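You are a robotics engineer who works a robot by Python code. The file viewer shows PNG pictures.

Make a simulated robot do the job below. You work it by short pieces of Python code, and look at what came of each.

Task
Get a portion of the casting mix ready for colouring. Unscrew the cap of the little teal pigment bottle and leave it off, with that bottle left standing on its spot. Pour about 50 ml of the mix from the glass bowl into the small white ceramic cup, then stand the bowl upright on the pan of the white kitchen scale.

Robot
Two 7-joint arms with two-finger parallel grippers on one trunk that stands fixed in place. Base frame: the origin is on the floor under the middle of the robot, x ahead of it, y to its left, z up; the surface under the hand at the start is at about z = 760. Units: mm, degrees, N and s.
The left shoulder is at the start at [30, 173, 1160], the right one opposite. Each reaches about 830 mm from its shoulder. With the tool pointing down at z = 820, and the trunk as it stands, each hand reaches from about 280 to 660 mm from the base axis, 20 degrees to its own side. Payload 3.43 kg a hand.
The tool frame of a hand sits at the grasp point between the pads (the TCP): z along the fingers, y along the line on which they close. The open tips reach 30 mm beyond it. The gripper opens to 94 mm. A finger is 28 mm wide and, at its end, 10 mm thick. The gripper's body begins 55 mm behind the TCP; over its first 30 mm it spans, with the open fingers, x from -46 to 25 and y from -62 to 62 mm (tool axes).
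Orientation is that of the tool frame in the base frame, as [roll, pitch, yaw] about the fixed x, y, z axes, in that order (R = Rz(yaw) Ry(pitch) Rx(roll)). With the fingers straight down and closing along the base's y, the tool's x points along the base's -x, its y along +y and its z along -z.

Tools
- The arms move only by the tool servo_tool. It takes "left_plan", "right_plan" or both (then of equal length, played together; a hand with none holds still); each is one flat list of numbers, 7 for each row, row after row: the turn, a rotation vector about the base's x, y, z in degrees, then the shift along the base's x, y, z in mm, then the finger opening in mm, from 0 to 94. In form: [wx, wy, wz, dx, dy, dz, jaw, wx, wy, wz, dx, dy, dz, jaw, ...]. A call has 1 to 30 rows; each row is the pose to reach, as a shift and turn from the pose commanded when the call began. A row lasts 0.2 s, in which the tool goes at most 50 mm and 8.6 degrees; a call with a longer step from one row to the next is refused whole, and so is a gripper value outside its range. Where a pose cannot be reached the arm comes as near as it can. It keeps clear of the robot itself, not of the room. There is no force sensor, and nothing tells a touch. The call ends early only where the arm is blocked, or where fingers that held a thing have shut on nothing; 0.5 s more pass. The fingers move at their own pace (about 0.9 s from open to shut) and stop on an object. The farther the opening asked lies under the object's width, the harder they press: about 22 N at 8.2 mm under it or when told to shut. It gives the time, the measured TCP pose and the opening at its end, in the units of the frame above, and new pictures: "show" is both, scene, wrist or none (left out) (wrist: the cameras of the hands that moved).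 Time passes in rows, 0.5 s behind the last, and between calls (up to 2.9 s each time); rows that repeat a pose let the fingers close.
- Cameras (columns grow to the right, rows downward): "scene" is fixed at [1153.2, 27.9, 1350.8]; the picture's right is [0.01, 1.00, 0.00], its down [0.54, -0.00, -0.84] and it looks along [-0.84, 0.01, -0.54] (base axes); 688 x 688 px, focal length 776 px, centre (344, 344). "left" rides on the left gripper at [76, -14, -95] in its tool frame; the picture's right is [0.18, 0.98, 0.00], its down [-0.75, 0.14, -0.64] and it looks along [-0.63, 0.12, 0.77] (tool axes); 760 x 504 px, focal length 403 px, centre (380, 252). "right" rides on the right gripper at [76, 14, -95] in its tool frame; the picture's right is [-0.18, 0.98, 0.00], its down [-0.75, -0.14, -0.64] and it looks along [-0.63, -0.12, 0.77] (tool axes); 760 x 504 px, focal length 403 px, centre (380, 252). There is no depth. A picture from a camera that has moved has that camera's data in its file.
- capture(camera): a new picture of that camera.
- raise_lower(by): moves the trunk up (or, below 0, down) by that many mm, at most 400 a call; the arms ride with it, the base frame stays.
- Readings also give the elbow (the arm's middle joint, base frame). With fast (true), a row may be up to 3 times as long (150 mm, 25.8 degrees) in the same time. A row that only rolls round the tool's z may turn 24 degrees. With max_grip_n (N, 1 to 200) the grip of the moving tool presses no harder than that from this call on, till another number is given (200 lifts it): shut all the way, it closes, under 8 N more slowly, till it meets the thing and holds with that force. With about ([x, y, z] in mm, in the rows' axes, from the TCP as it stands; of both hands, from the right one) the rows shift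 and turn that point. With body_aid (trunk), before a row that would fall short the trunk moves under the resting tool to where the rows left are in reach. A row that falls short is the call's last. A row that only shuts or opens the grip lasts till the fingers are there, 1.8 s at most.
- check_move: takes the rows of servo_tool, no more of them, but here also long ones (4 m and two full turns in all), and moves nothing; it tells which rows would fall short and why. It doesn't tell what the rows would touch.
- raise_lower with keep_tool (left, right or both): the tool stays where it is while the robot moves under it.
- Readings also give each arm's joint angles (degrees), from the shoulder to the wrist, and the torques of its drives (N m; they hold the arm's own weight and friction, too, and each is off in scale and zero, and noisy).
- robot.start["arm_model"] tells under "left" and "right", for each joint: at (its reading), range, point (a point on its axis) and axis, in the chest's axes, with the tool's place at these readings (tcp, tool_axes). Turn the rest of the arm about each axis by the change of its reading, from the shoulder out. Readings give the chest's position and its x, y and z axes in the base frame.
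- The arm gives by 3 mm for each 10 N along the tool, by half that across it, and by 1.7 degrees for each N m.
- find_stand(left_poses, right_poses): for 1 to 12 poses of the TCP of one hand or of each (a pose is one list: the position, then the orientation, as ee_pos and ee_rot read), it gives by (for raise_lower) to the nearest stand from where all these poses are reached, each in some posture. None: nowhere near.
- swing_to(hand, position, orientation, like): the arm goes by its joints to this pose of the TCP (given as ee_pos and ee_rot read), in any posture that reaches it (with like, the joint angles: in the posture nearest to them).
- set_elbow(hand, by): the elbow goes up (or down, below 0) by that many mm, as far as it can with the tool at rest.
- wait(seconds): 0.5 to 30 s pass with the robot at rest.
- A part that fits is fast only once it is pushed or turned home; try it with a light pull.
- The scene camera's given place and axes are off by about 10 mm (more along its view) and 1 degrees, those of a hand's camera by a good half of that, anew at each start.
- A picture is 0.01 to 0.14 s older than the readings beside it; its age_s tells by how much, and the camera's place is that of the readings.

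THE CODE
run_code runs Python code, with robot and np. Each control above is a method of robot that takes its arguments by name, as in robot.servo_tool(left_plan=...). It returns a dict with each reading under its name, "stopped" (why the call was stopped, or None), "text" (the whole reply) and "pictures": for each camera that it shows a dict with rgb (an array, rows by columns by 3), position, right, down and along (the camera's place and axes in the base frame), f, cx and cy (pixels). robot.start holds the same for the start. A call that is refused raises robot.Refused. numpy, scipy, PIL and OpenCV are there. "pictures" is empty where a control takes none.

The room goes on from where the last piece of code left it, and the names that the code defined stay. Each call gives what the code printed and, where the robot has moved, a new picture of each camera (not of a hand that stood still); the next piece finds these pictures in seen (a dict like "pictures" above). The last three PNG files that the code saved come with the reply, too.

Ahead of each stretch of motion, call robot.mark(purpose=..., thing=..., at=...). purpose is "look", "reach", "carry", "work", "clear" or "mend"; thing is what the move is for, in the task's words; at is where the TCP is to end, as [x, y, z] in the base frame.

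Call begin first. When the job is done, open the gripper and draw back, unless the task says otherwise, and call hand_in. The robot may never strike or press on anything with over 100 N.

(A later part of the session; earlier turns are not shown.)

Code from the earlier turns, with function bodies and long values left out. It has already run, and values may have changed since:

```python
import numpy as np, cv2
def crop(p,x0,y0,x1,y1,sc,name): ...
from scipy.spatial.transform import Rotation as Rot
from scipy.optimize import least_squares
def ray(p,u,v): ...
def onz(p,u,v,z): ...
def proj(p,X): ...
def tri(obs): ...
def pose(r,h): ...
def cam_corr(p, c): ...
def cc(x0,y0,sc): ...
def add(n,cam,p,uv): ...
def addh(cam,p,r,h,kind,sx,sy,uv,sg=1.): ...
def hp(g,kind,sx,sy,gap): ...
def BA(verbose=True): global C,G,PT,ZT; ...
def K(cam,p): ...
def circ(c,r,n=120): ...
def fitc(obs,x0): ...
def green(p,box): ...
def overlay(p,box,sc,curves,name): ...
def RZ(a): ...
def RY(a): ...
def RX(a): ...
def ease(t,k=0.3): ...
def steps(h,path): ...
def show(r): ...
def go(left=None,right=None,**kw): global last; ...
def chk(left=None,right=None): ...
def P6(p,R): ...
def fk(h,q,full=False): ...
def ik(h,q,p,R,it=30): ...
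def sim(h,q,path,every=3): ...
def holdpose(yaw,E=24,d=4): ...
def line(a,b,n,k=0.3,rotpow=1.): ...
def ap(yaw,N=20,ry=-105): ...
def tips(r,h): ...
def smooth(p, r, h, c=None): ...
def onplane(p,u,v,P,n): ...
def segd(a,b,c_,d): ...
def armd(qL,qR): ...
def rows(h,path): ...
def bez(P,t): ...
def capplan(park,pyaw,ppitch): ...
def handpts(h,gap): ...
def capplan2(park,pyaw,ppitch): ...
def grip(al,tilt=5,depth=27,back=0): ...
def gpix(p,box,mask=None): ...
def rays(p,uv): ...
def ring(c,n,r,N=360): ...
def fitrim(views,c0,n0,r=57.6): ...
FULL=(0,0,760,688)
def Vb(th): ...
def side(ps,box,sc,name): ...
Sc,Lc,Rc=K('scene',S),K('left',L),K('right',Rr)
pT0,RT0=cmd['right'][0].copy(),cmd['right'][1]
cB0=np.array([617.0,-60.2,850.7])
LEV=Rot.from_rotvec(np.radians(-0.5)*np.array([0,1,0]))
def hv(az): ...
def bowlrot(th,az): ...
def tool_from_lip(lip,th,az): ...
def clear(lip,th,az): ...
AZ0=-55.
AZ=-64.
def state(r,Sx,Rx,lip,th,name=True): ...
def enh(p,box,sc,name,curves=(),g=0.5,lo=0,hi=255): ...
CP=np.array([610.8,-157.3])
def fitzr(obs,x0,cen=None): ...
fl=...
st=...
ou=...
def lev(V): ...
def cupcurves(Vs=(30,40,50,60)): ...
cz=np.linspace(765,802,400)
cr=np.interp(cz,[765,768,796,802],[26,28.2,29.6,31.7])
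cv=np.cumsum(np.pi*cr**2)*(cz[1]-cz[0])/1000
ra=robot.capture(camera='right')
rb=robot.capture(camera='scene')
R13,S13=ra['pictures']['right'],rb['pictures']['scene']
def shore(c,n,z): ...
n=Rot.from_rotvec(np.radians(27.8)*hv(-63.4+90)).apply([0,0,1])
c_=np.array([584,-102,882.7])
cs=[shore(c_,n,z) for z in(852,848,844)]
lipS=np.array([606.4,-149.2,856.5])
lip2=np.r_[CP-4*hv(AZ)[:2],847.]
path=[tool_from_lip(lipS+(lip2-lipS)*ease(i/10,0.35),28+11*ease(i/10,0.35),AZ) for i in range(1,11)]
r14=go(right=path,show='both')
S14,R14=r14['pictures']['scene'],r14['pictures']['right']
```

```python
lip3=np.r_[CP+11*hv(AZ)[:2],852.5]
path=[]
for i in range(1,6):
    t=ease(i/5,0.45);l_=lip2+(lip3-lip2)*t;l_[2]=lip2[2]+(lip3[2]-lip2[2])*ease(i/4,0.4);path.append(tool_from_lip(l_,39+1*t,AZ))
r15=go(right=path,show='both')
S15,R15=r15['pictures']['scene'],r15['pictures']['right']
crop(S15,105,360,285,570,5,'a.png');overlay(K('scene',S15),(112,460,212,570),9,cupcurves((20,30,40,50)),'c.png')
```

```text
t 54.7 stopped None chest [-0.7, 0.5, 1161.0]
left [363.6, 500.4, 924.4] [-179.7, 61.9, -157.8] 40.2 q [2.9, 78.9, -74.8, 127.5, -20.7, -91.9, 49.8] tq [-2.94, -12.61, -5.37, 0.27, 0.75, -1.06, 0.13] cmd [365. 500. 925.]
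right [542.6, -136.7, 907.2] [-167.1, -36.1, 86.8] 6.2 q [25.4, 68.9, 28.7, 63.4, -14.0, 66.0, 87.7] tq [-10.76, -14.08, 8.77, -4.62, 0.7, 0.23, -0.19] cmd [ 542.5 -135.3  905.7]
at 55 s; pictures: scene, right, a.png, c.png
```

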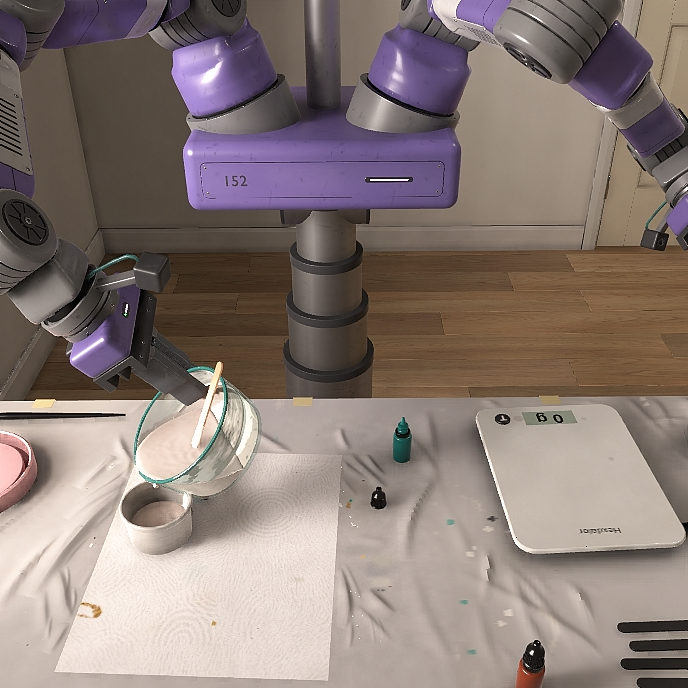

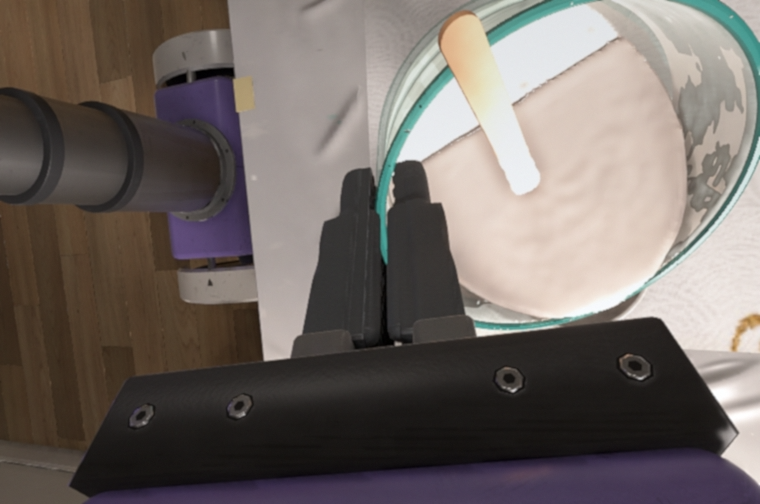

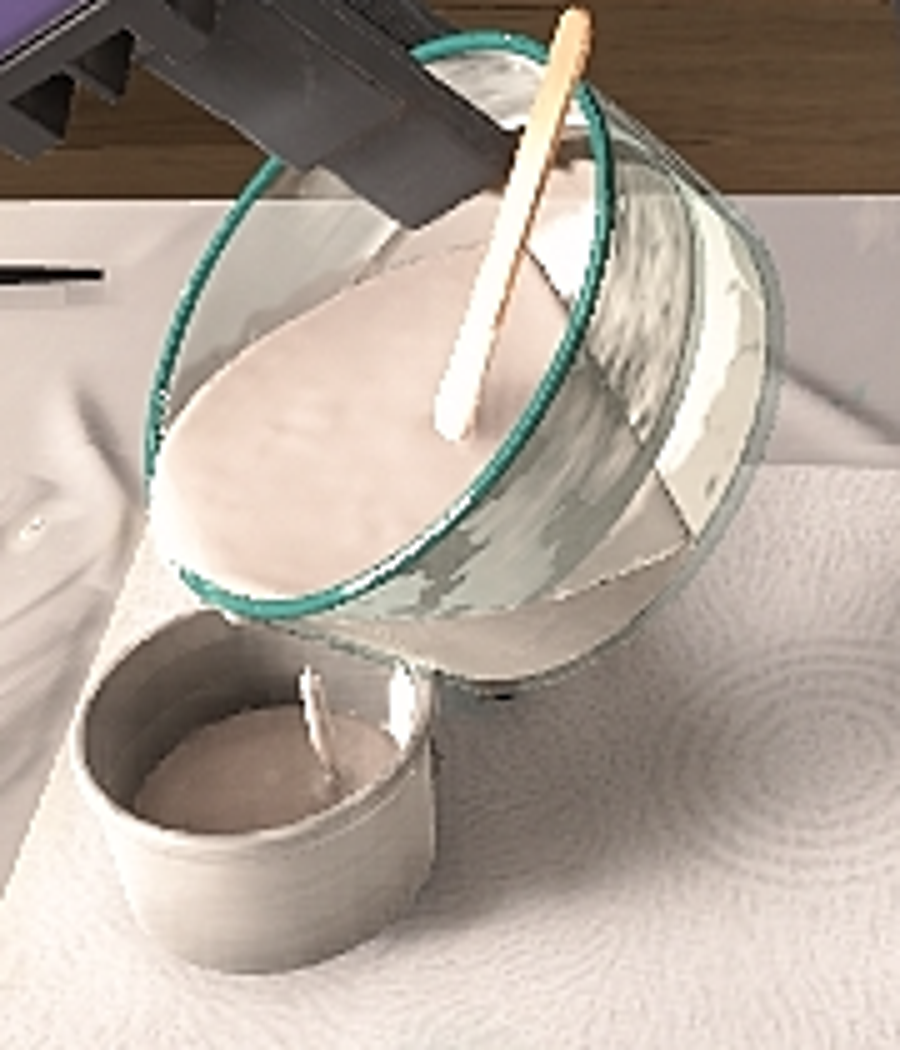

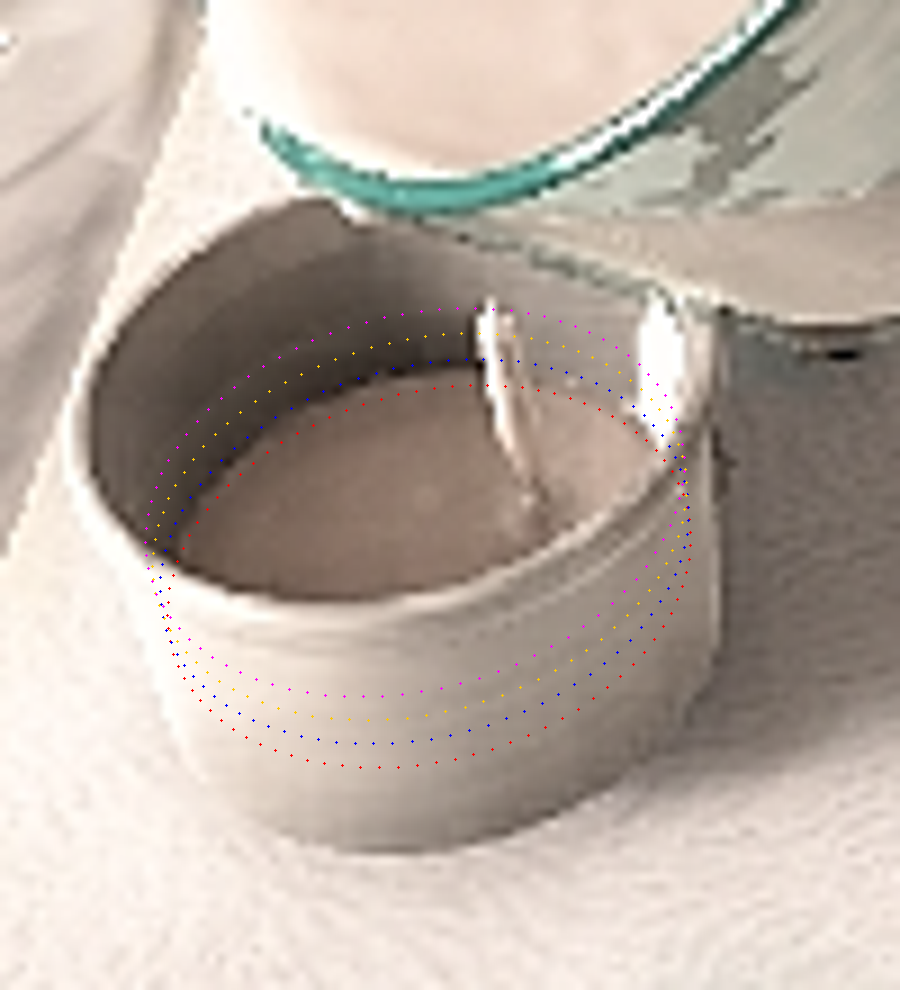

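```python
from scipy.ndimage import map_coordinates,gaussian_filter1d
def cupV(p):
    k=K('scene',p);im=np.asarray(p['rgb'],float)[...,0];zs=np.arange(768,795,0.2);az=np.radians(np.arange(200,250,2.));prof=[]
    for z in zs:
        r=np.interp(z,cz,cr);q=proj(k,np.stack([CP[0]+r*np.cos(az),CP[1]+r*np.sin(az),0*az+z],1))
        prof.append(map_coordinates(im,[q[:,1]-.5,q[:,0]-.5],order=1).mean())
    g=gaussian_filter1d(np.array(prof),3,order=1,mode='nearest');i=g.argmin()
    return float(np.interp(zs[i],cz,cv)),round(zs[i],1),round(g[i],1)
print('before',cupV(S15));log=[]
p=robot.capture(camera='scene')['pictures']['scene'];v=cupV(p);print('now',v);log.append(p)
th0=40.;th1=float(np.clip(40+(50-v[0])/6.0,40,43.2));print(th1)
r=go(right=[tool_from_lip(lip3,th0+(th1-th0)*ease(i/4,0.4),AZ) for i in range(1,5)],show='scene');p=r['pictures']['scene']
for it in range(9):
    v=cupV(p);log.append(p);print(it,v)
    if v[0]>=45.5:break
    w=robot.wait(seconds=0.5);print(w['time_s']);p=robot.capture(camera='scene')['pictures']['scene']
lip4=np.r_[CP+8*hv(AZ)[:2],860.]
if v[0]>=44:
    r16=go(right=[tool_from_lip(lip3+(lip4-lip3)*ease(i/6,0.4),th1+(32-th1)*ease(i/6,0.4),AZ) for i in range(1,7)],show='both');p=r16['pictures']['scene'];print('back',cupV(p));log.append(p)
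side(log[-6:],(112,450,212,570),3,'a.png');overlay(K('scene',p),(112,460,212,570),9,cupcurves((30,40,50,60)),'c.png')
```

```text
before (25.873908071484706, np.float64(775.4), np.float64(-3.6))
now (36.204789283624315, np.float64(779.4), np.float64(-2.7))
42.29920178606261
t 58.9 stopped None chest [-0.8, 0.5, 1161.0]
left [363.5, 500.4, 924.5] [-179.7, 61.9, -157.8] 40.2 q [2.9, 78.9, -74.8, 127.5, -20.7, -91.9, 49.8] tq [-2.93, -12.5, -5.14, 0.1, 0.74, -1.03, 0.11] cmd [365. 500. 925.]
right [544.9, -137.9, 907.7] [-166.0, -38.1, 86.0] 5.6 q [26.0, 70.1, 29.5, 61.2, -12.9, 68.3, 86.6] tq [-10.89, -13.64, 8.9, -5.07, 0.78, 0.42, -0.23] cmd [ 543.4 -137.3  908.1]
0 (38.810061895007905, np.float64(780.4), np.float64(-3.1))
59.4
1 (39.332207861554, np.float64(780.6), np.float64(-4.6))
60.0
2 (42.997353241414366, np.float64(782.0), np.float64(-3.4))
60.7
3 (44.04780450332009, np.float64(782.4), np.float64(-3.3))
61.3
4 (45.099701875321216, np.float64(782.8), np.float64(-3.9))
61.9
5 (47.20788419084239, np.float64(783.6), np.float64(-2.8))
t 63.5 stopped None chest [-0.9, 0.5, 1161.0]
left [363.5, 500.4, 924.5] [-179.7, 62.0, -157.7] 40.2 q [2.9, 78.9, -74.8, 127.5, -20.7, -91.9, 49.8] tq [-3.15, -12.64, -5.01, 0.49, 0.72, -1.09, 0.16] cmd [365. 500. 925.]
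right [538.5, -127.5, 905.1] [-171.8, -29.4, 89.2] 5.7 q [22.2, 64.3, 25.2, 71.7, -17.4, 57.2, 92.1] tq [-10.07, -13.84, 8.51, -4.97, 0.46, 0.07, -0.16] cmd [ 538.2 -126.5  904.2]
back (49.32188286210947, np.float64(784.4), np.float64(-2.3))
at 64 s; pictures: scene, right, a.png, c.png
```

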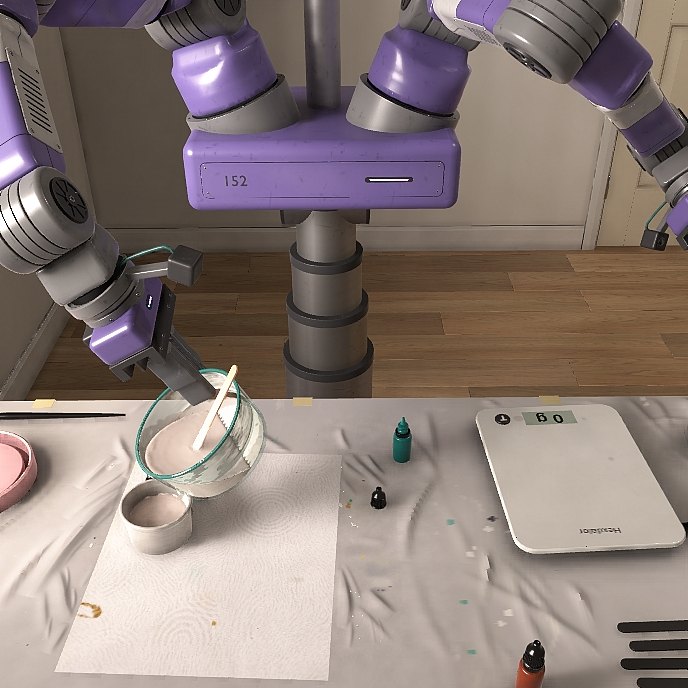

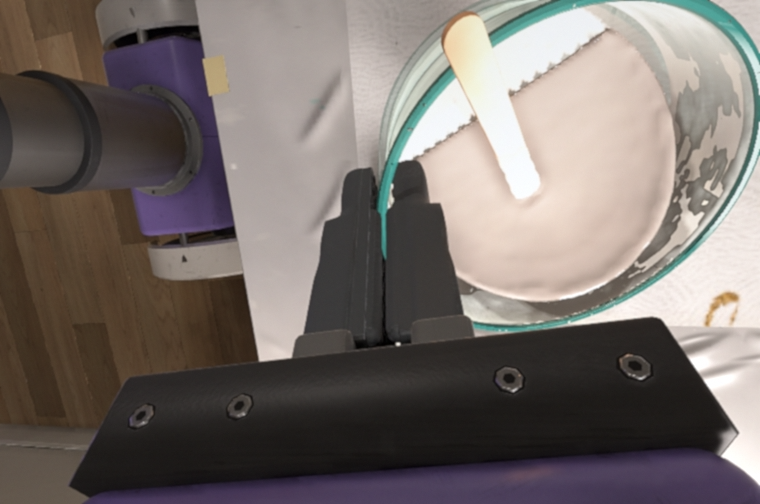

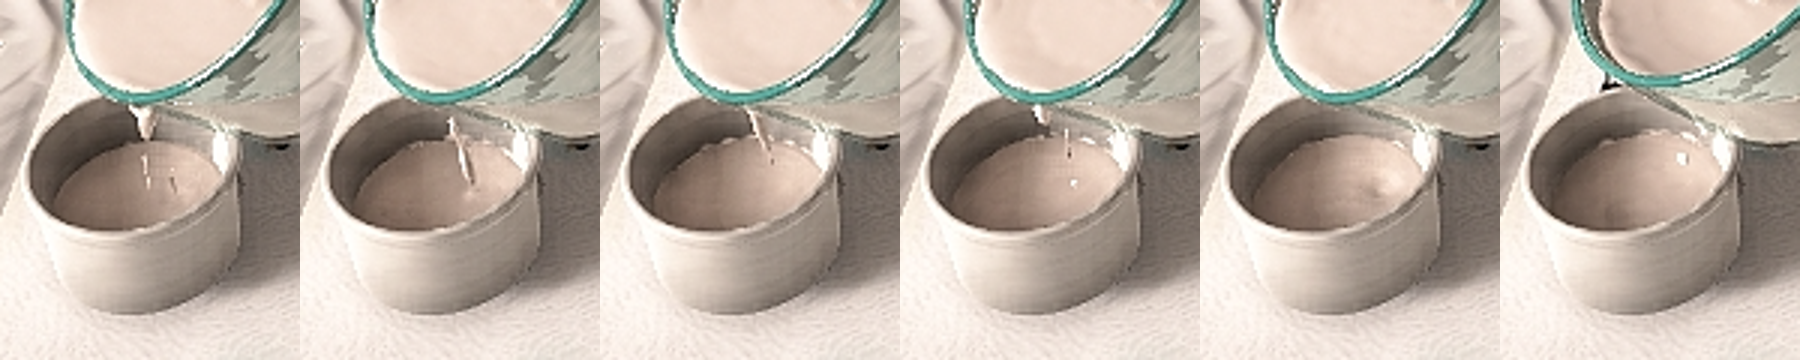

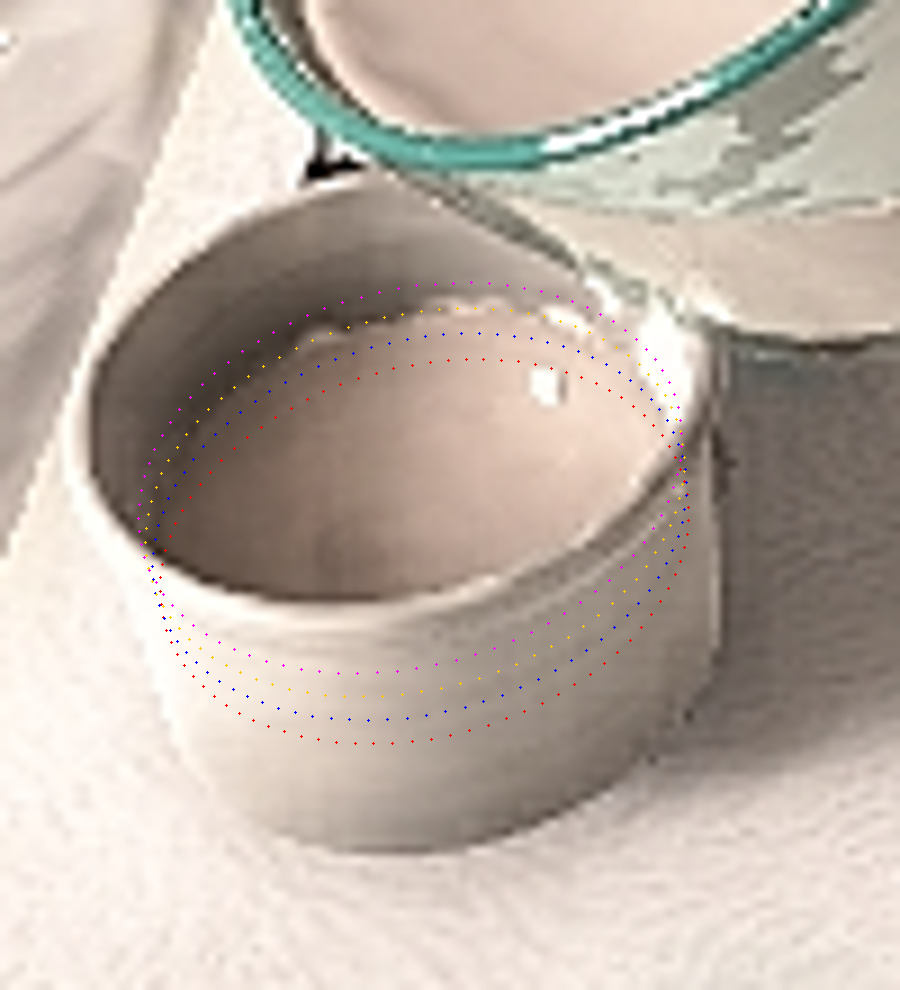

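```python
S17=robot.capture(camera='scene')['pictures']['scene'];R17=robot.capture(camera='right')['pictures']['right']
print(cupV(S17))
ks,kr=K('scene',S17),K('right',R17);Q=bowlrot(32,AZ);c_=lip4-Q.apply(58*hv(AZ0)+[0,0,1.3]);n=Q.apply([0,0,1]);print('planned',c_)
fitrim([(ks,gpix(S17,(100,300,340,560)))],c_,n);fitrim([(kr,gpix(R17,FULL))],c_,n)
c17,n17=fitrim([(ks,gpix(S17,(100,300,340,560))),(kr,gpix(R17,FULL))],c_,n)
def Vlevel(c,n,z):
    hs=np.linspace(-55,1.5,300);r=np.interp(hs,[-55,-52,1.5],[49.5,52,55.6]);sn=np.hypot(n[0],n[1])
    d=np.clip((c[2]+n[2]*hs-z)/sn/r,-1,1);return np.mean(r*r*(np.arccos(d)-d*np.sqrt(1-d*d)))*56.5/1000
n28=Rot.from_rotvec(np.radians(27.8)*hv(-63.4+90)).apply([0,0,1]);print('before',Vlevel(np.array([584,-102,882.7]),n28,851.7))
print([(z,round(Vlevel(c17,n17,z))) for z in(858,855,852)])
cs=[shore(c17,n17,z) for z in(858,855,852)]
overlay(kr,(370,0,760,340),3,cs,'b.png');overlay(ks,(120,355,290,515),6,cs,'a.png');overlay(ks,(112,460,212,570),9,cupcurves((40,50,60)),'c.png')
```

```text
(53.035433930362714, np.float64(785.8), np.float64(-3.5))
planned [ 592.4 -119.7  889.6]
rim c [ 595.1 -119.5  890.7] tilt 31.73 toward -63.5 rms 0.83
rim c [ 592.  -119.8  888.4] tilt 31.1 toward -62.6 rms 1.19
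rim c [ 592.  -120.1  888.4] tilt 31.38 toward -63.0 rms 1.02
before 178.21868932236936
[(858, 178), (855, 152), (852, 127)]
at 66 s; pictures: b.png, a.png, c.png
```

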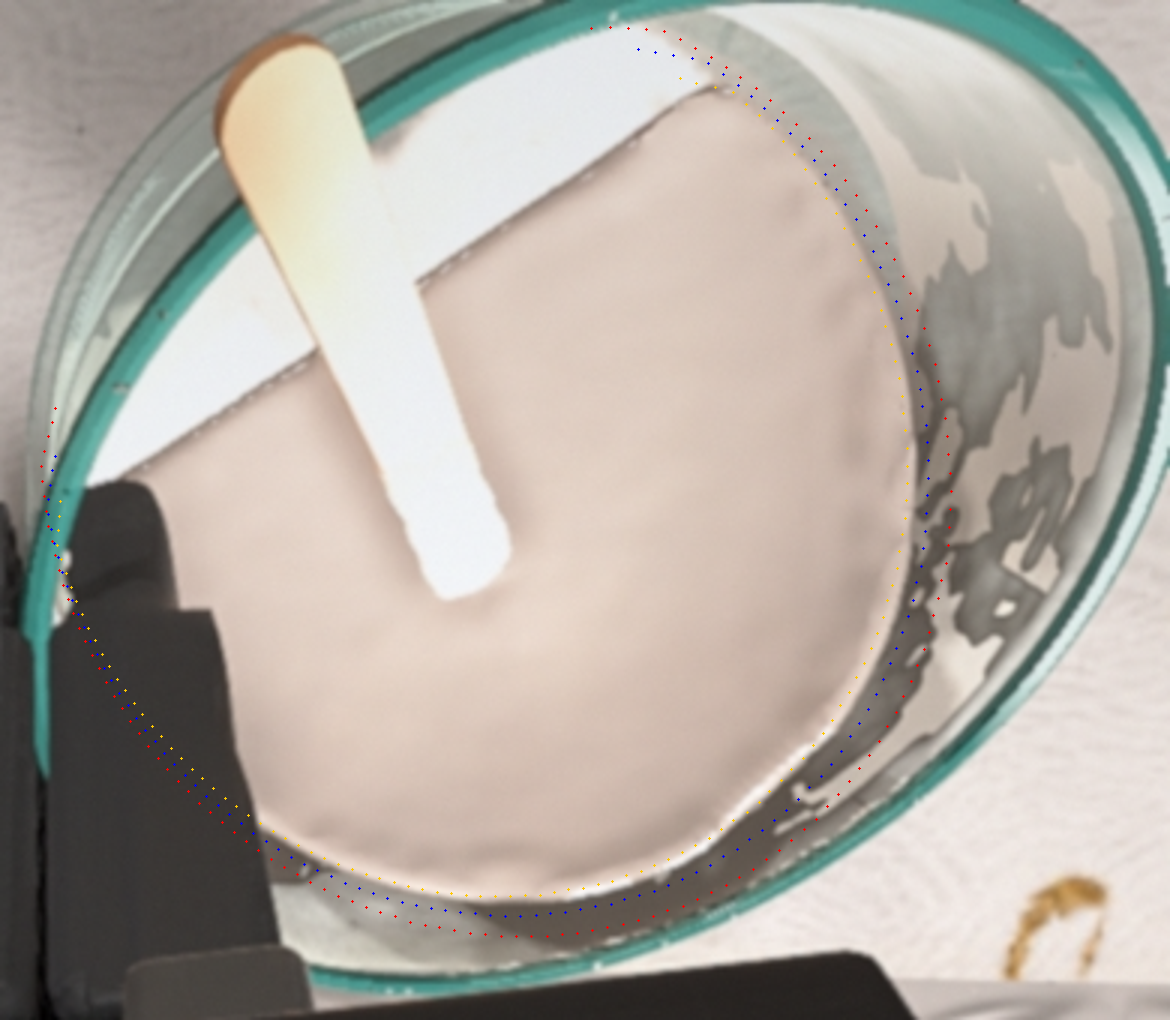

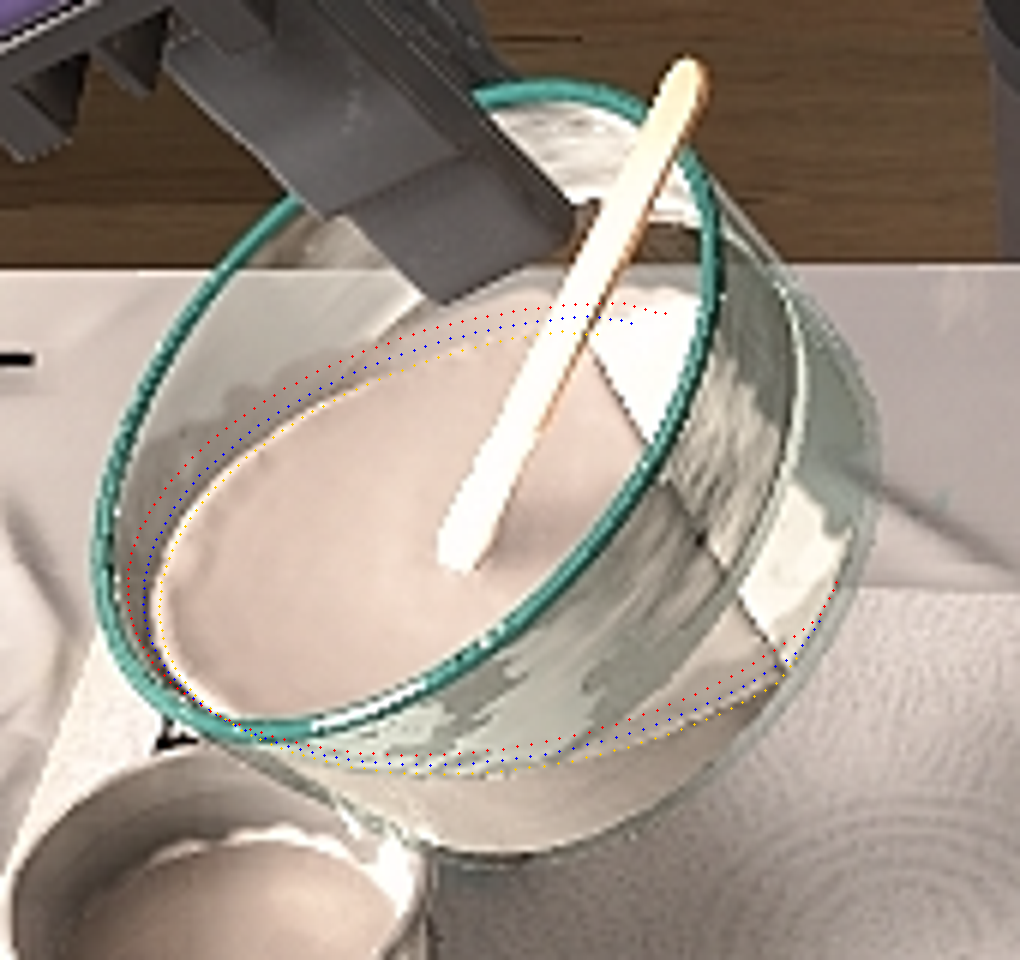

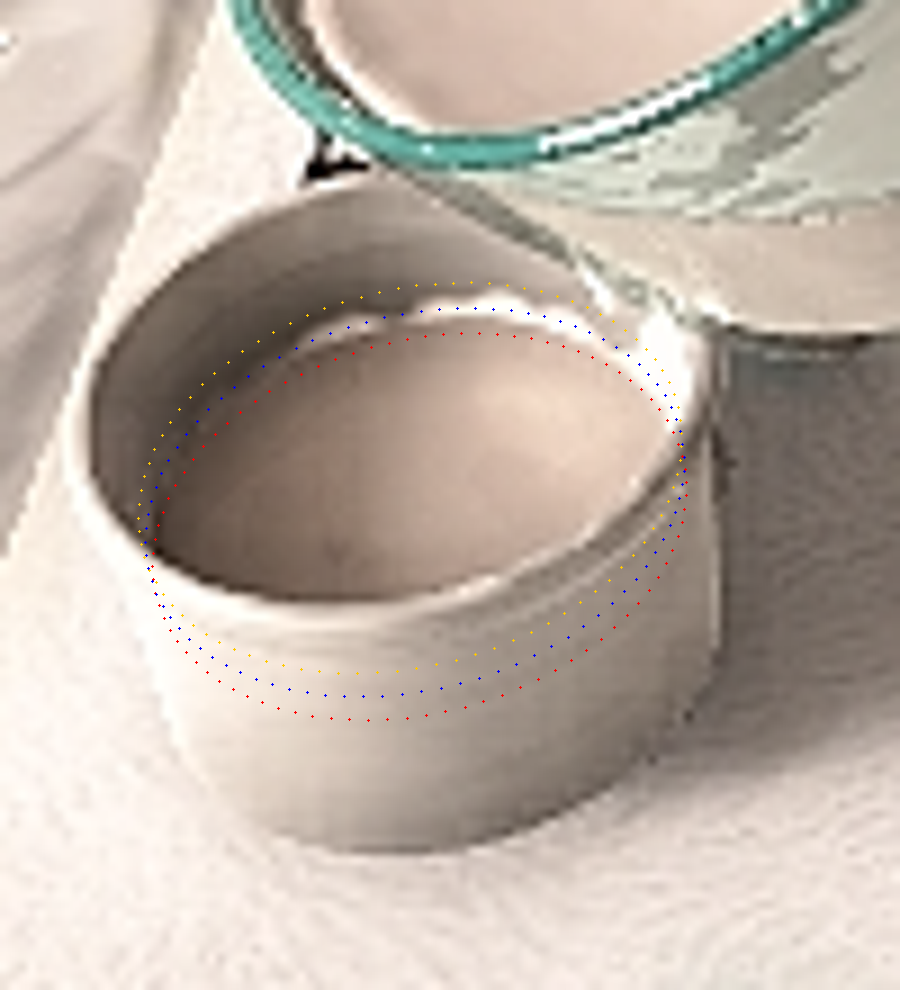

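```python
e=cc(370,0,3)
def bowlV(Sx,Rx,c_,n,pts,wall):
    ks,kr=K('scene',Sx),K('right',Rx);out=[]
    cs_,ns=fitrim([(ks,gpix(Sx,(100,300,340,560)))],c_,n);cr_,nr=fitrim([(kr,gpix(Rx,FULL))],c_,n);cb,nb=fitrim([(ks,gpix(Sx,(100,300,340,560))),(kr,gpix(Rx,FULL))],c_,n)
    for c,n in((cr_,nr),(cb,nb),(cb,ns)):
        z=[onplane(kr,*e(*q),c-55*n,n)[2] for q in pts]
        zw=[]
        for q in wall:
            o,d=ray(kr,*e(*q));X=o+np.outer(np.linspace(260,100,1600),d);h=(X-c)@n;rad=np.linalg.norm(X-c-np.outer(h,n),axis=1)
            zw.append(X[np.argmax(rad<np.interp(h,[-55,-52,1.5],[49.5,52,55.6])),2])
        print(np.array(z),np.array(zw));out.append((Vlevel(c,n,np.mean(z)),Vlevel(c,n,np.mean(zw))))
    return np.array(out)
A=bowlV(S13,R13,np.array([584,-102,882.7]),n28,[(195,298),(262,260),(380,172),(480,105),(585,35)],[(800,110),(900,235),(957,450),(900,660),(700,862),(500,912),(300,865)])
Bv=bowlV(S17,R17,c17,n17,[(145,470),(310,355),(422,283),(560,192),(715,85)],[(790,140),(880,275),(917,480),(872,675),(690,865),(500,903),(300,850)])
print(A,Bv,A-Bv)
```

```text
rim c [ 586.3 -101.7  884.8] tilt 28.1 toward -63.9 rms 0.82
rim c [ 584.1 -101.8  882.4] tilt 27.55 toward -63.1 rms 1.21
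rim c [ 584.  -102.1  882.9] tilt 27.95 toward -63.4 rms 1.01
[848.  847.6 847.8 847.6 847.5] [848.9 851.6 852.8 851.8 851.6 851.9 852. ]
[848.8 848.3 848.6 848.5 848.3] [849.4 852.1 853.3 852.1 851.7 851.9 851.9]
[848.8 848.4 848.7 848.7 848.6] [848.8 851.9 853.2 852.  851.7 851.9 852. ]
rim c [ 595.1 -119.5  890.7] tilt 31.73 toward -63.5 rms 0.84
rim c [ 592.  -119.8  888.4] tilt 31.1 toward -62.6 rms 1.2
rim c [ 592.  -120.1  888.4] tilt 31.38 toward -63.0 rms 1.03
[849.6 849.8 849.5 849.3 849.4] [853.8 854.2 853.3 853.5 853.9 853.2 852.7]
[849.7 850.  849.8 849.7 849.8] [853.6 854.2 853.3 853.4 853.8 853.  852.6]
[849.6 850.1 849.9 849.9 850.2] [853.  853.9 853.3 853.4 853.8 853.  852.9]
[[145.3 179.3]
 [147.4 176.7]
 [148.3 175.1]] [[109.3 139.8]
 [110.9 138.6]
 [111.7 137.5]] [[36.  39.5]
 [36.5 38. ]
 [36.6 37.6]]
at 66 s; pictures: none, as the robot has not moved
```

```python
a=cc(112,470,11);b=cc(415,85,11);c=cc(0,145,11)
rimp={'s':(Sc,[a(*q) for q in [(95,400),(150,275),(300,160),(550,95),(740,128),(862,290),(810,465),(640,595),(420,640),(200,580)]]),
      'r':(Rc,[b(*q) for q in [(112,590),(150,440),(280,285),(500,217),(700,280),(805,450),(770,650),(600,820),(410,875),(200,790)]]),
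      'l':(Lc,[c(*q) for q in [(80,232),(280,280),(460,385),(585,495),(450,808),(200,742),(30,635)]])}
cen={}
for k_,(p,uv) in rimp.items():
    o=least_squares(lambda x:[np.linalg.norm(onz(p,u,v,801.9)[:2]-x[:2])-x[2] for u,v in uv],[*CP,33]);cen[id(p)]=o.x[:2];print(k_,o.x,o.fun.std())
for nm,ob in(('floor',fl),('step',st),('outer',ou)):
    o=least_squares(lambda x:[np.linalg.norm(onz(p,u,v,x[0])[:2]-cen[id(p)])-x[1] for p,u,v in ob],[770,28]);print(nm,o.x,o.fun.std())
def floorV(Sx,Rx,lip,th,pts,fd=-53):
    ks,kr=K('scene',Sx),K('right',Rx);Q=bowlrot(th,AZ);c_=lip-Q.apply(58*hv(AZ0)+[0,0,1.3]);n=Q.apply([0,0,1])
    c,n=fitrim([(ks,gpix(Sx,(100,300,340,560))),(kr,gpix(Rx,FULL))],c_,n)
    X=np.array([onplane(kr,*q,c+fd*n,n) for q in pts]);return round(Vlevel(c,n,X[:,2].mean()),1),X[:,2]
print(floorV(S13,R13,lipS,28,[e(*q) for q in[(195,298),(262,260),(380,172),(480,105),(585,35)]]))
print(floorV(S14,R14,lip2,39,[e(*q) for q in[(130,455),(300,340),(415,262),(560,168),(715,68)]]))
print(floorV(S15,R15,lip3,40,[(425,162),(478,128),(514,104),(570,68),(617,38)]))
print(floorV(S17,R17,lip4,32,[e(*q) for q in[(145,470),(310,355),(422,283),(560,192),(715,85)]]))
crop(R15,370,0,760,340,3,'b.png')
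Sav=dict(K('scene',S17));Sav['rgb']=np.mean([np.asarray(robot.capture(camera='scene')['pictures']['scene']['rgb'],float) for _ in range(3)],0)
enh(Sav,(112,470,202,560),11,'a.png',curves=cupcurves((40,50)),g=0.8,lo=50,hi=255)
```

```text
s [ 610.7 -157.    33.6] 0.3955091282422605
r [ 611.9 -157.4   33.2] 0.2772130257828245
l [ 611.8 -158.6   33.1] 0.4000612963737217
floor [766.4  26.4] 0.8248729176130678
step [796.9  28.4] 0.545865122627648
outer [760.9  30. ] 0.43590957524358454
rim c [ 584.  -102.1  882.9] tilt 27.95 toward -63.4 rms 1.01
(np.float64(166.4), array([850.9, 850.5, 850.8, 850.6, 850.5]))
rim c [ 587.8 -111.5  882.6] tilt 38.78 toward -63.6 rms 1.12
(np.float64(174.4), array([852.6, 852.9, 853.1, 853. , 852.8]))
rim c [ 595.3 -126.4  889. ] tilt 40.0 toward -63.2 rms 1.09
(np.float64(142.5), array([855.7, 855.5, 855.7, 855.5, 855.4]))
rim c [ 592.  -120.1  888.4] tilt 31.38 toward -63.0 rms 1.02
(np.float64(127.6), array([851.9, 852.2, 852. , 851.9, 852.1]))
at 66 s; pictures: b.png, a.png
```

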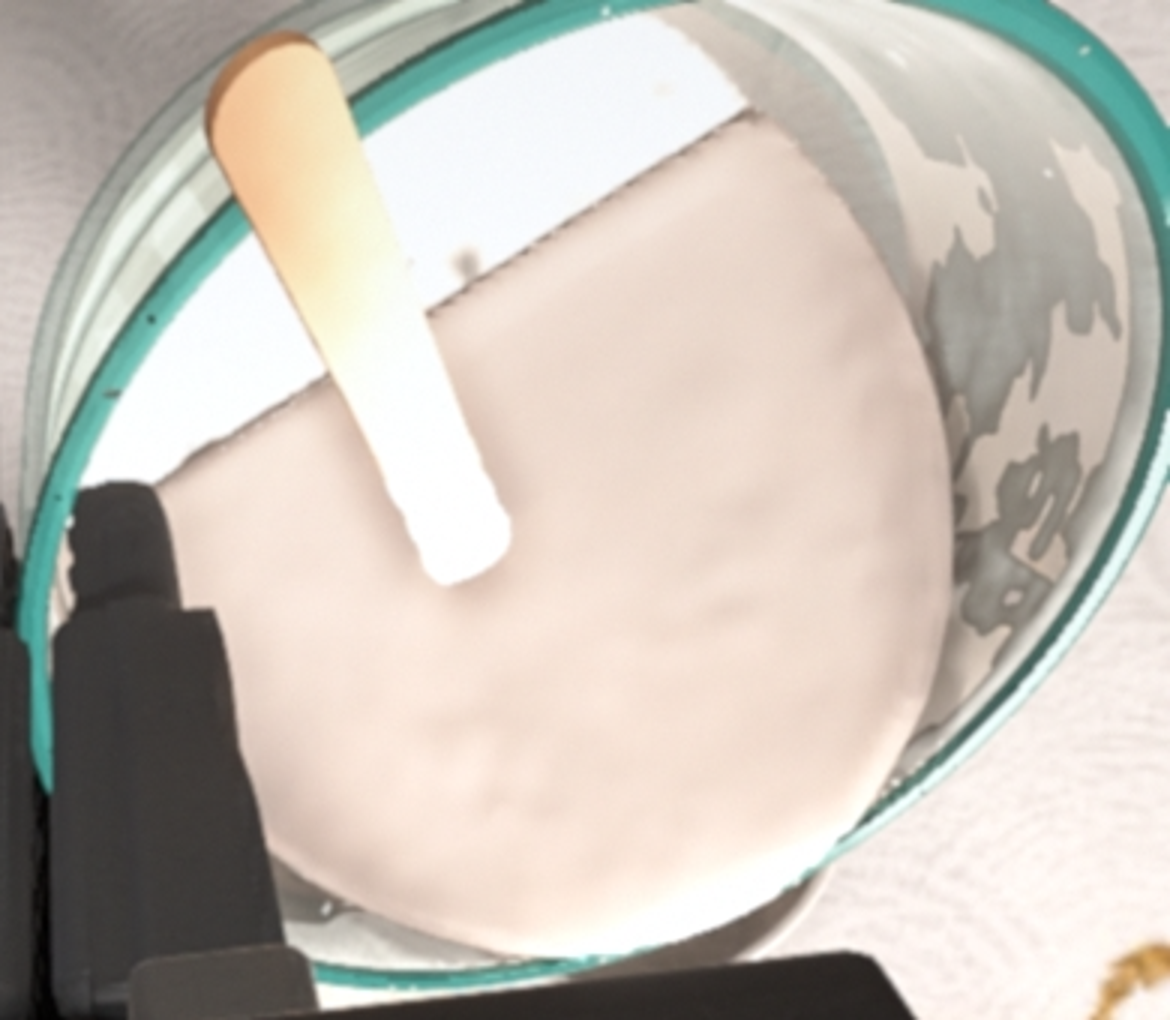

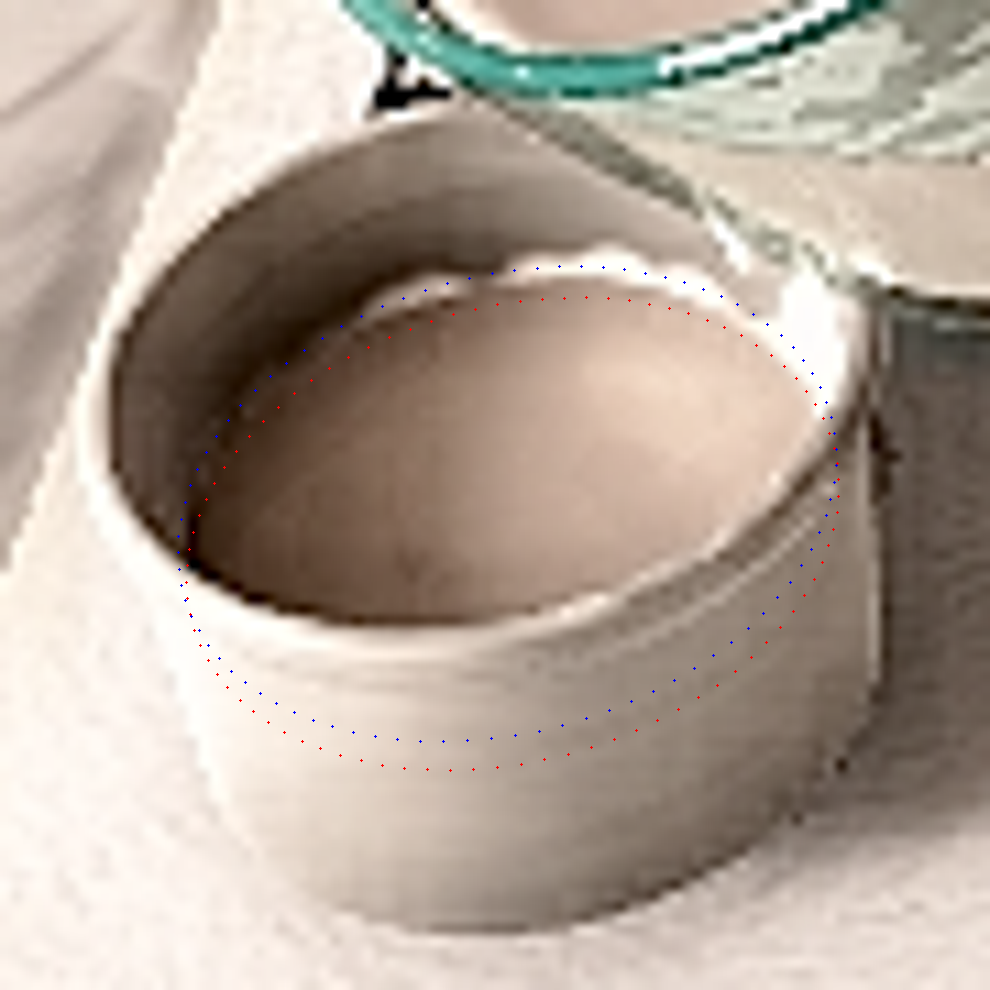

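```python
lip5=np.r_[CP+12*hv(AZ)[:2],851.5];lip6=np.r_[CP+11*hv(AZ)[:2],860.]
print([clear(lip4+(lip5-lip4)*t,32+12*t,AZ) for t in(0,.5,1)],clear(lip6,32,AZ))
path=[tool_from_lip(lip4+(lip5-lip4)*ease(i/9,0.4),32+11.6*ease(i/9,0.4),AZ) for i in range(1,10)]
path+=[tool_from_lip(lip5,43.6+0.6*i/10,AZ) for i in range(1,11)]
path+=[tool_from_lip(lip5+(lip6-lip5)*ease(i/7,0.4),44.2-12.2*ease(i/7,0.4),AZ) for i in range(1,8)]
robot.mark(purpose='work',thing='pour the mix from the glass bowl into the white ceramic cup',at=[float(x) for x in path[-1][0]])
r18=go(right=path,show='both')
S18,R18=r18['pictures']['scene'],r18['pictures']['right']
enh(K('scene',S18),(112,470,202,560),11,'a.png',curves=cupcurves((40,50,60)),g=0.8,lo=50,hi=255)
```

```text
[(np.float64(8.8), np.float64(812.0)), (np.float64(8.1), np.float64(811.9)), (np.float64(8.5), np.float64(812.3))] (np.float64(9.4), np.float64(812.0))
t 71.6 stopped None chest [-0.8, 0.4, 1160.8]
left [363.5, 500.3, 924.5] [-179.8, 62.0, -157.8] 40.2 q [2.9, 78.8, -74.8, 127.5, -20.8, -91.9, 49.8] tq [-3.28, -12.37, -5.04, 0.09, 0.73, -1.03, 0.14] cmd [365. 500. 925.]
right [538.6, -129.7, 905.3] [-171.8, -29.3, 89.4] 5.7 q [22.5, 64.6, 25.4, 71.2, -17.6, 57.7, 91.8] tq [-9.96, -13.77, 8.36, -5.42, 0.42, 0.07, -0.13] cmd [ 539.5 -129.2  904.2]
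at 72 s; pictures: scene, a.png
```

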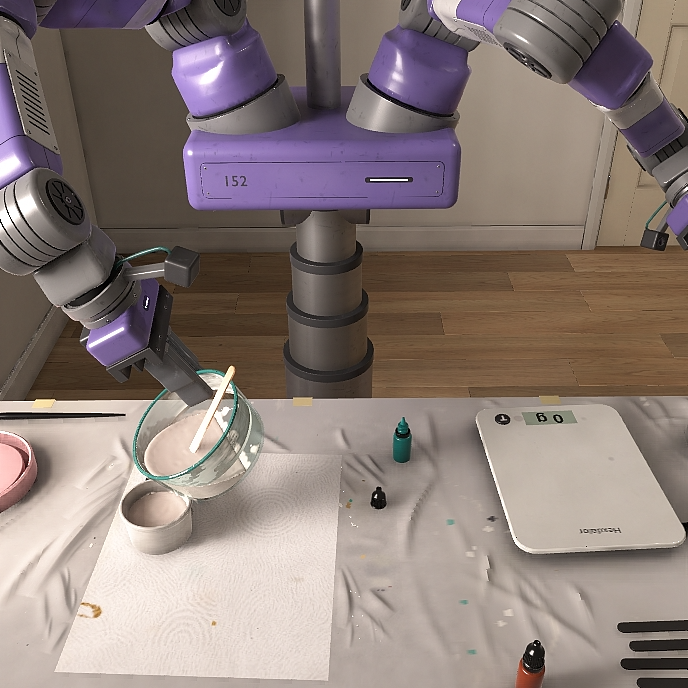

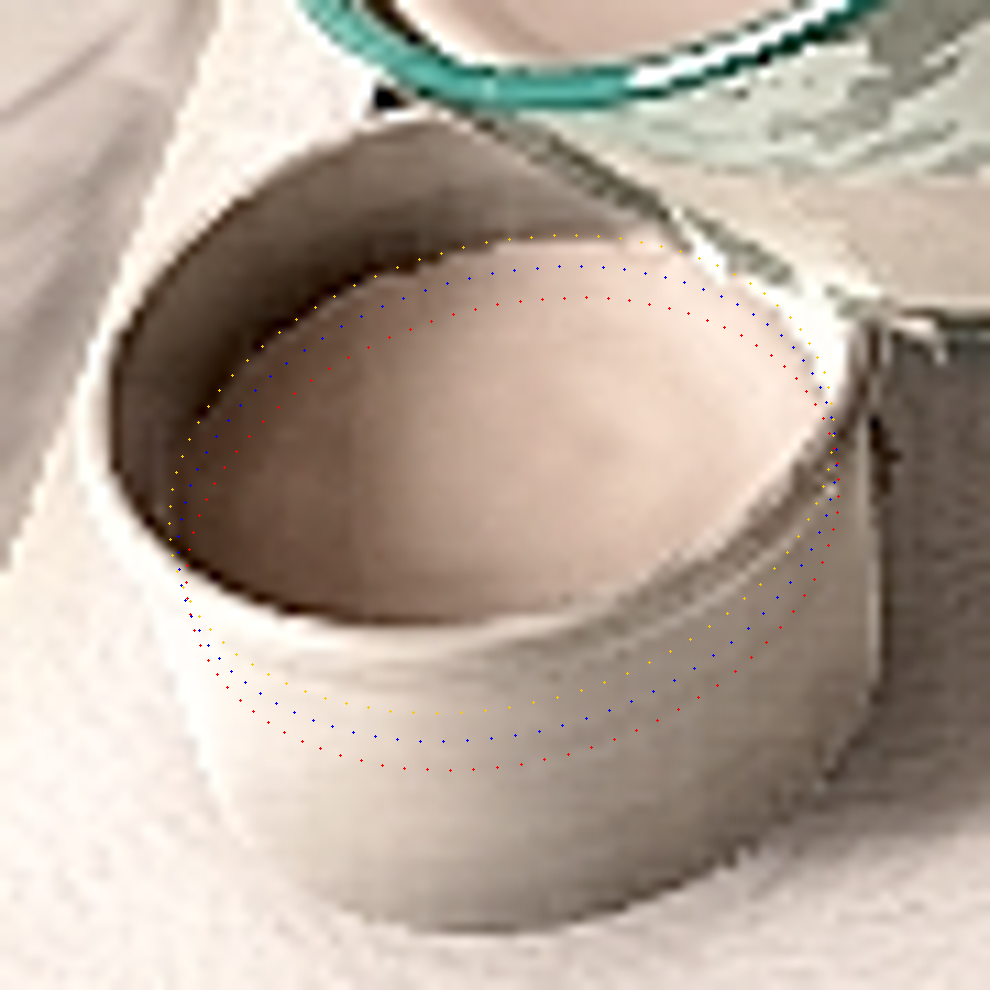

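```python
S19=robot.capture(camera='scene')['pictures']['scene'];R19=robot.capture(camera='right')['pictures']['right']
enh(K('scene',S19),(112,470,202,560),11,'a.png',curves=cupcurves((40,50,60)),g=0.8,lo=50,hi=255);crop(R19,370,0,760,340,3,'b.png')
```

```text
at 74 s; pictures: a.png, b.png
```

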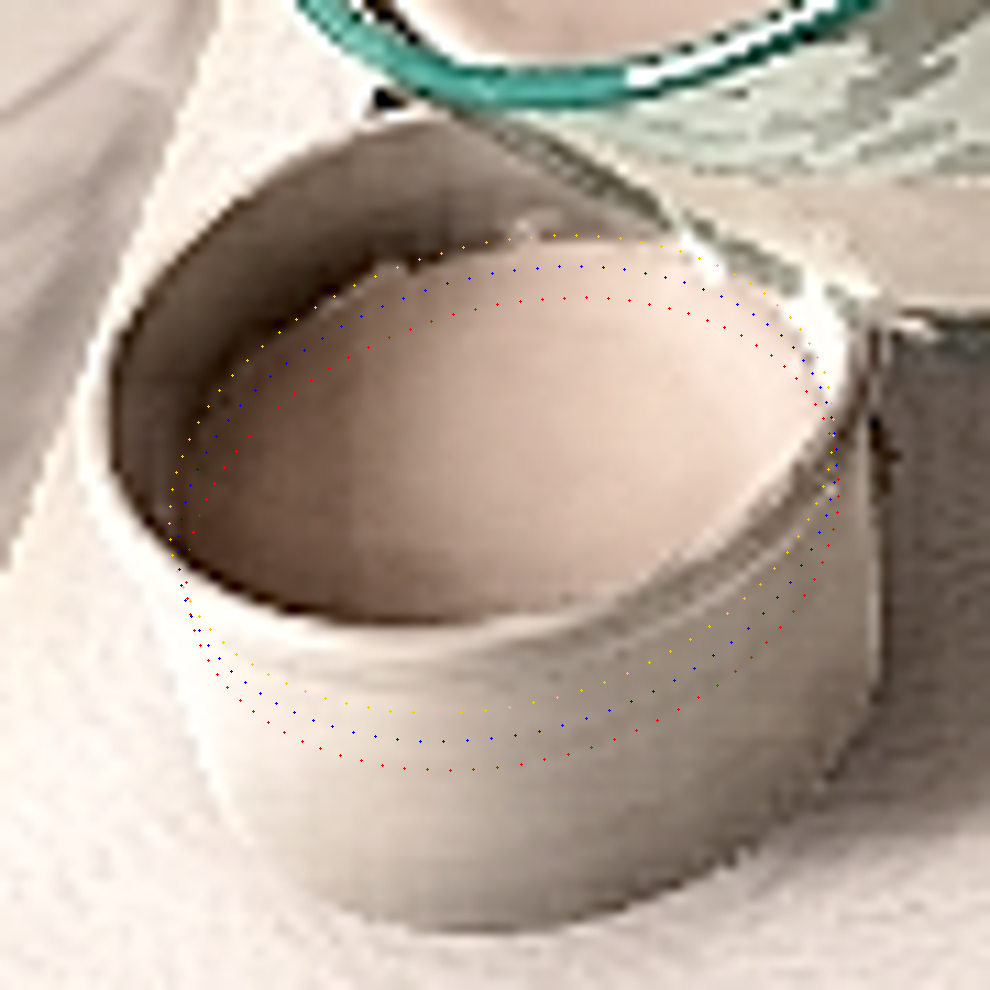

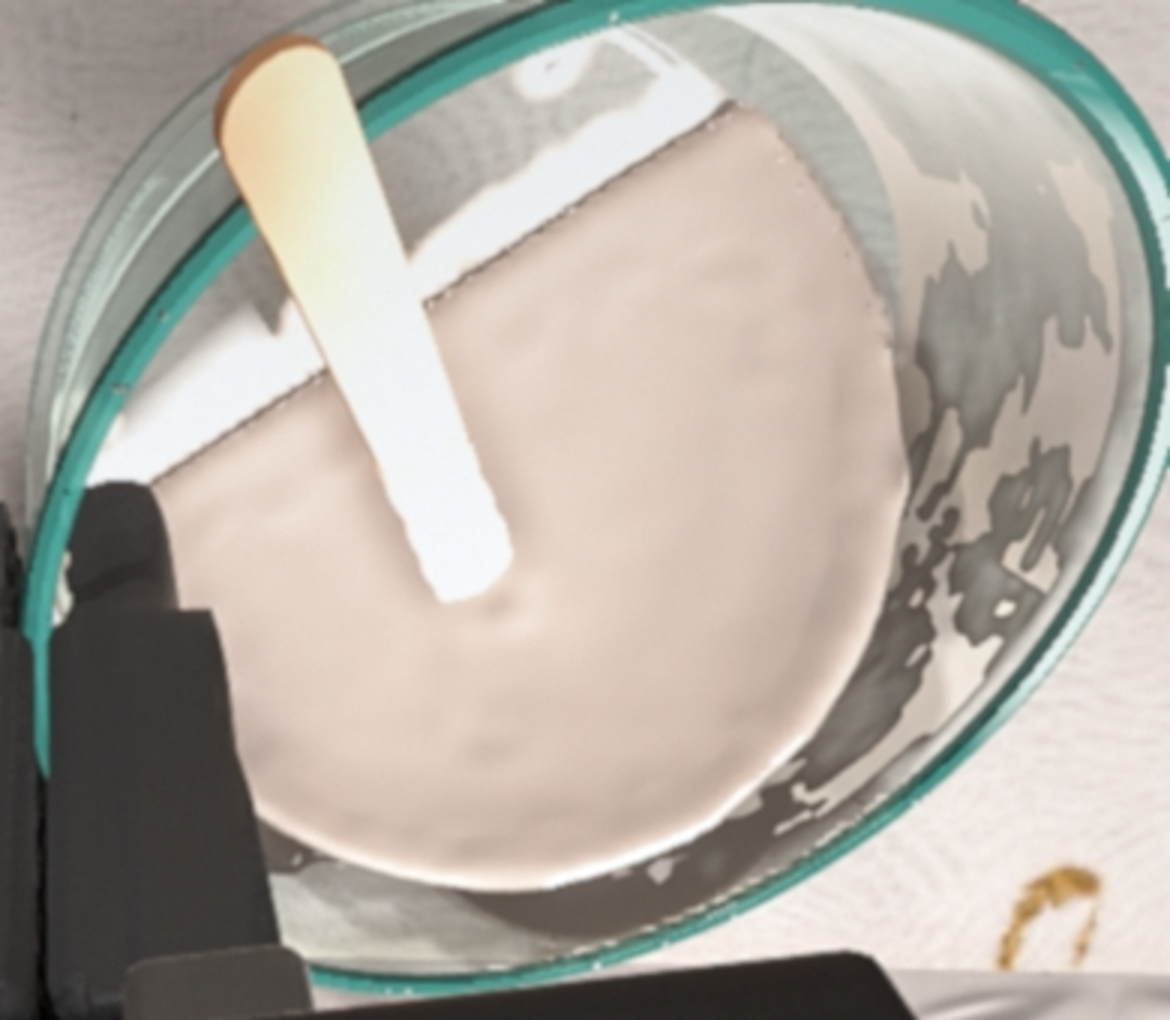

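```python
print(floorV(S19,R19,lip6,32,[e(*q) for q in[(165,480),(320,375),(432,300),(570,208),(728,100)]]))
def tool_from_c(c,th,az):
    Q=bowlrot(th,az);return (np.array(c)+(Q*LEV).apply(pT0-cB0),Q*LEV*RT0,0)
cS=lip6-bowlrot(32,AZ).apply(58*hv(AZ0)+[0,0,1.3]);cE=np.array([546,265,852.]);AZE=AZ0+27
path=[];N=30
for i in range(1,N+1):
    th=32*(1-ease(i/14,0.4));t=ease((i-3)/(N-3),0.35);az=AZ+(AZE-AZ)*t
    c_=bez([cS,[592,20,900],[560,255,912],cE],t);path.append(tool_from_c(c_,th,az))
    if i%3==0: print(c_,round(th,1),clear(c_+bowlrot(th,az).apply(58*hv(AZ0)+[0,0,1.3]),th,az),path[-1][0])
down=tool_from_c([546,265,837.3],0,AZE)
chk(right=path);chk(right=path[::2]+[down,(down[0]+[-8,-6,70],down[1],20)]);sim('right',r18['right_joint angles'],path+[down],31);print(down[0])
```

```text
rim c [ 592.9 -122.4  888.2] tilt 31.42 toward -63.0 rms 1.13
(np.float64(118.3), array([850.3, 850.5, 850.6, 850.7, 851. ]))
[ 593.8 -122.4  889.6] 28.9 (np.float64(10.8), np.float64(812.8)) [ 539.1 -128.5  903.2]
[ 593.5 -110.6  890.5] 19.8 (np.float64(14.4), np.float64(817.3)) [ 538.2 -115.9  901. ]
[592.2 -73.1 893. ] 8.5 (np.float64(25.2), np.float64(826.9)) [536.3 -79.9 899.3]
[587.8  -6.1 896.4] 1.4 (np.float64(74.1), np.float64(836.2)) [532.3 -17.1 900. ]
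[579.4  79.8 898.1] 0.0 (np.float64(154.7), np.float64(839.1)) [525.4  63.  901.1]
[569.3 159.2 894.7] 0.0 (np.float64(232.4), np.float64(835.7)) [517.4 136.7 897.7]
[558.8 222.  884.1] 0.0 (np.float64(294.3), np.float64(825.1)) [509.6 194.2 887.2]
[551.1 254.2 869.1] 0.0 (np.float64(326.1), np.float64(810.1)) [504.5 222.2 872.1]
[547.2 263.7 856.7] 0.0 (np.float64(335.2), np.float64(797.7)) [502.2 229.4 859.7]
[546. 265. 852.] 0.0 (np.float64(336.4), np.float64(793.0)) [501.6 229.9 855. ]
right (np.float64(27.0), np.float64(3.9))
every row is in reach
right (np.float64(70.7), np.float64(7.8))
every row is in reach
31 [-30.6  96.5  15.4  36.5 -38.5  58.2 103.8] 0.0 0.0 elbow [ 297.7   11.1 1152. ] wrist [ 486.2  217.9 1044.4]
[501.6 229.9 840.3]
at 74 s; pictures: scene
```

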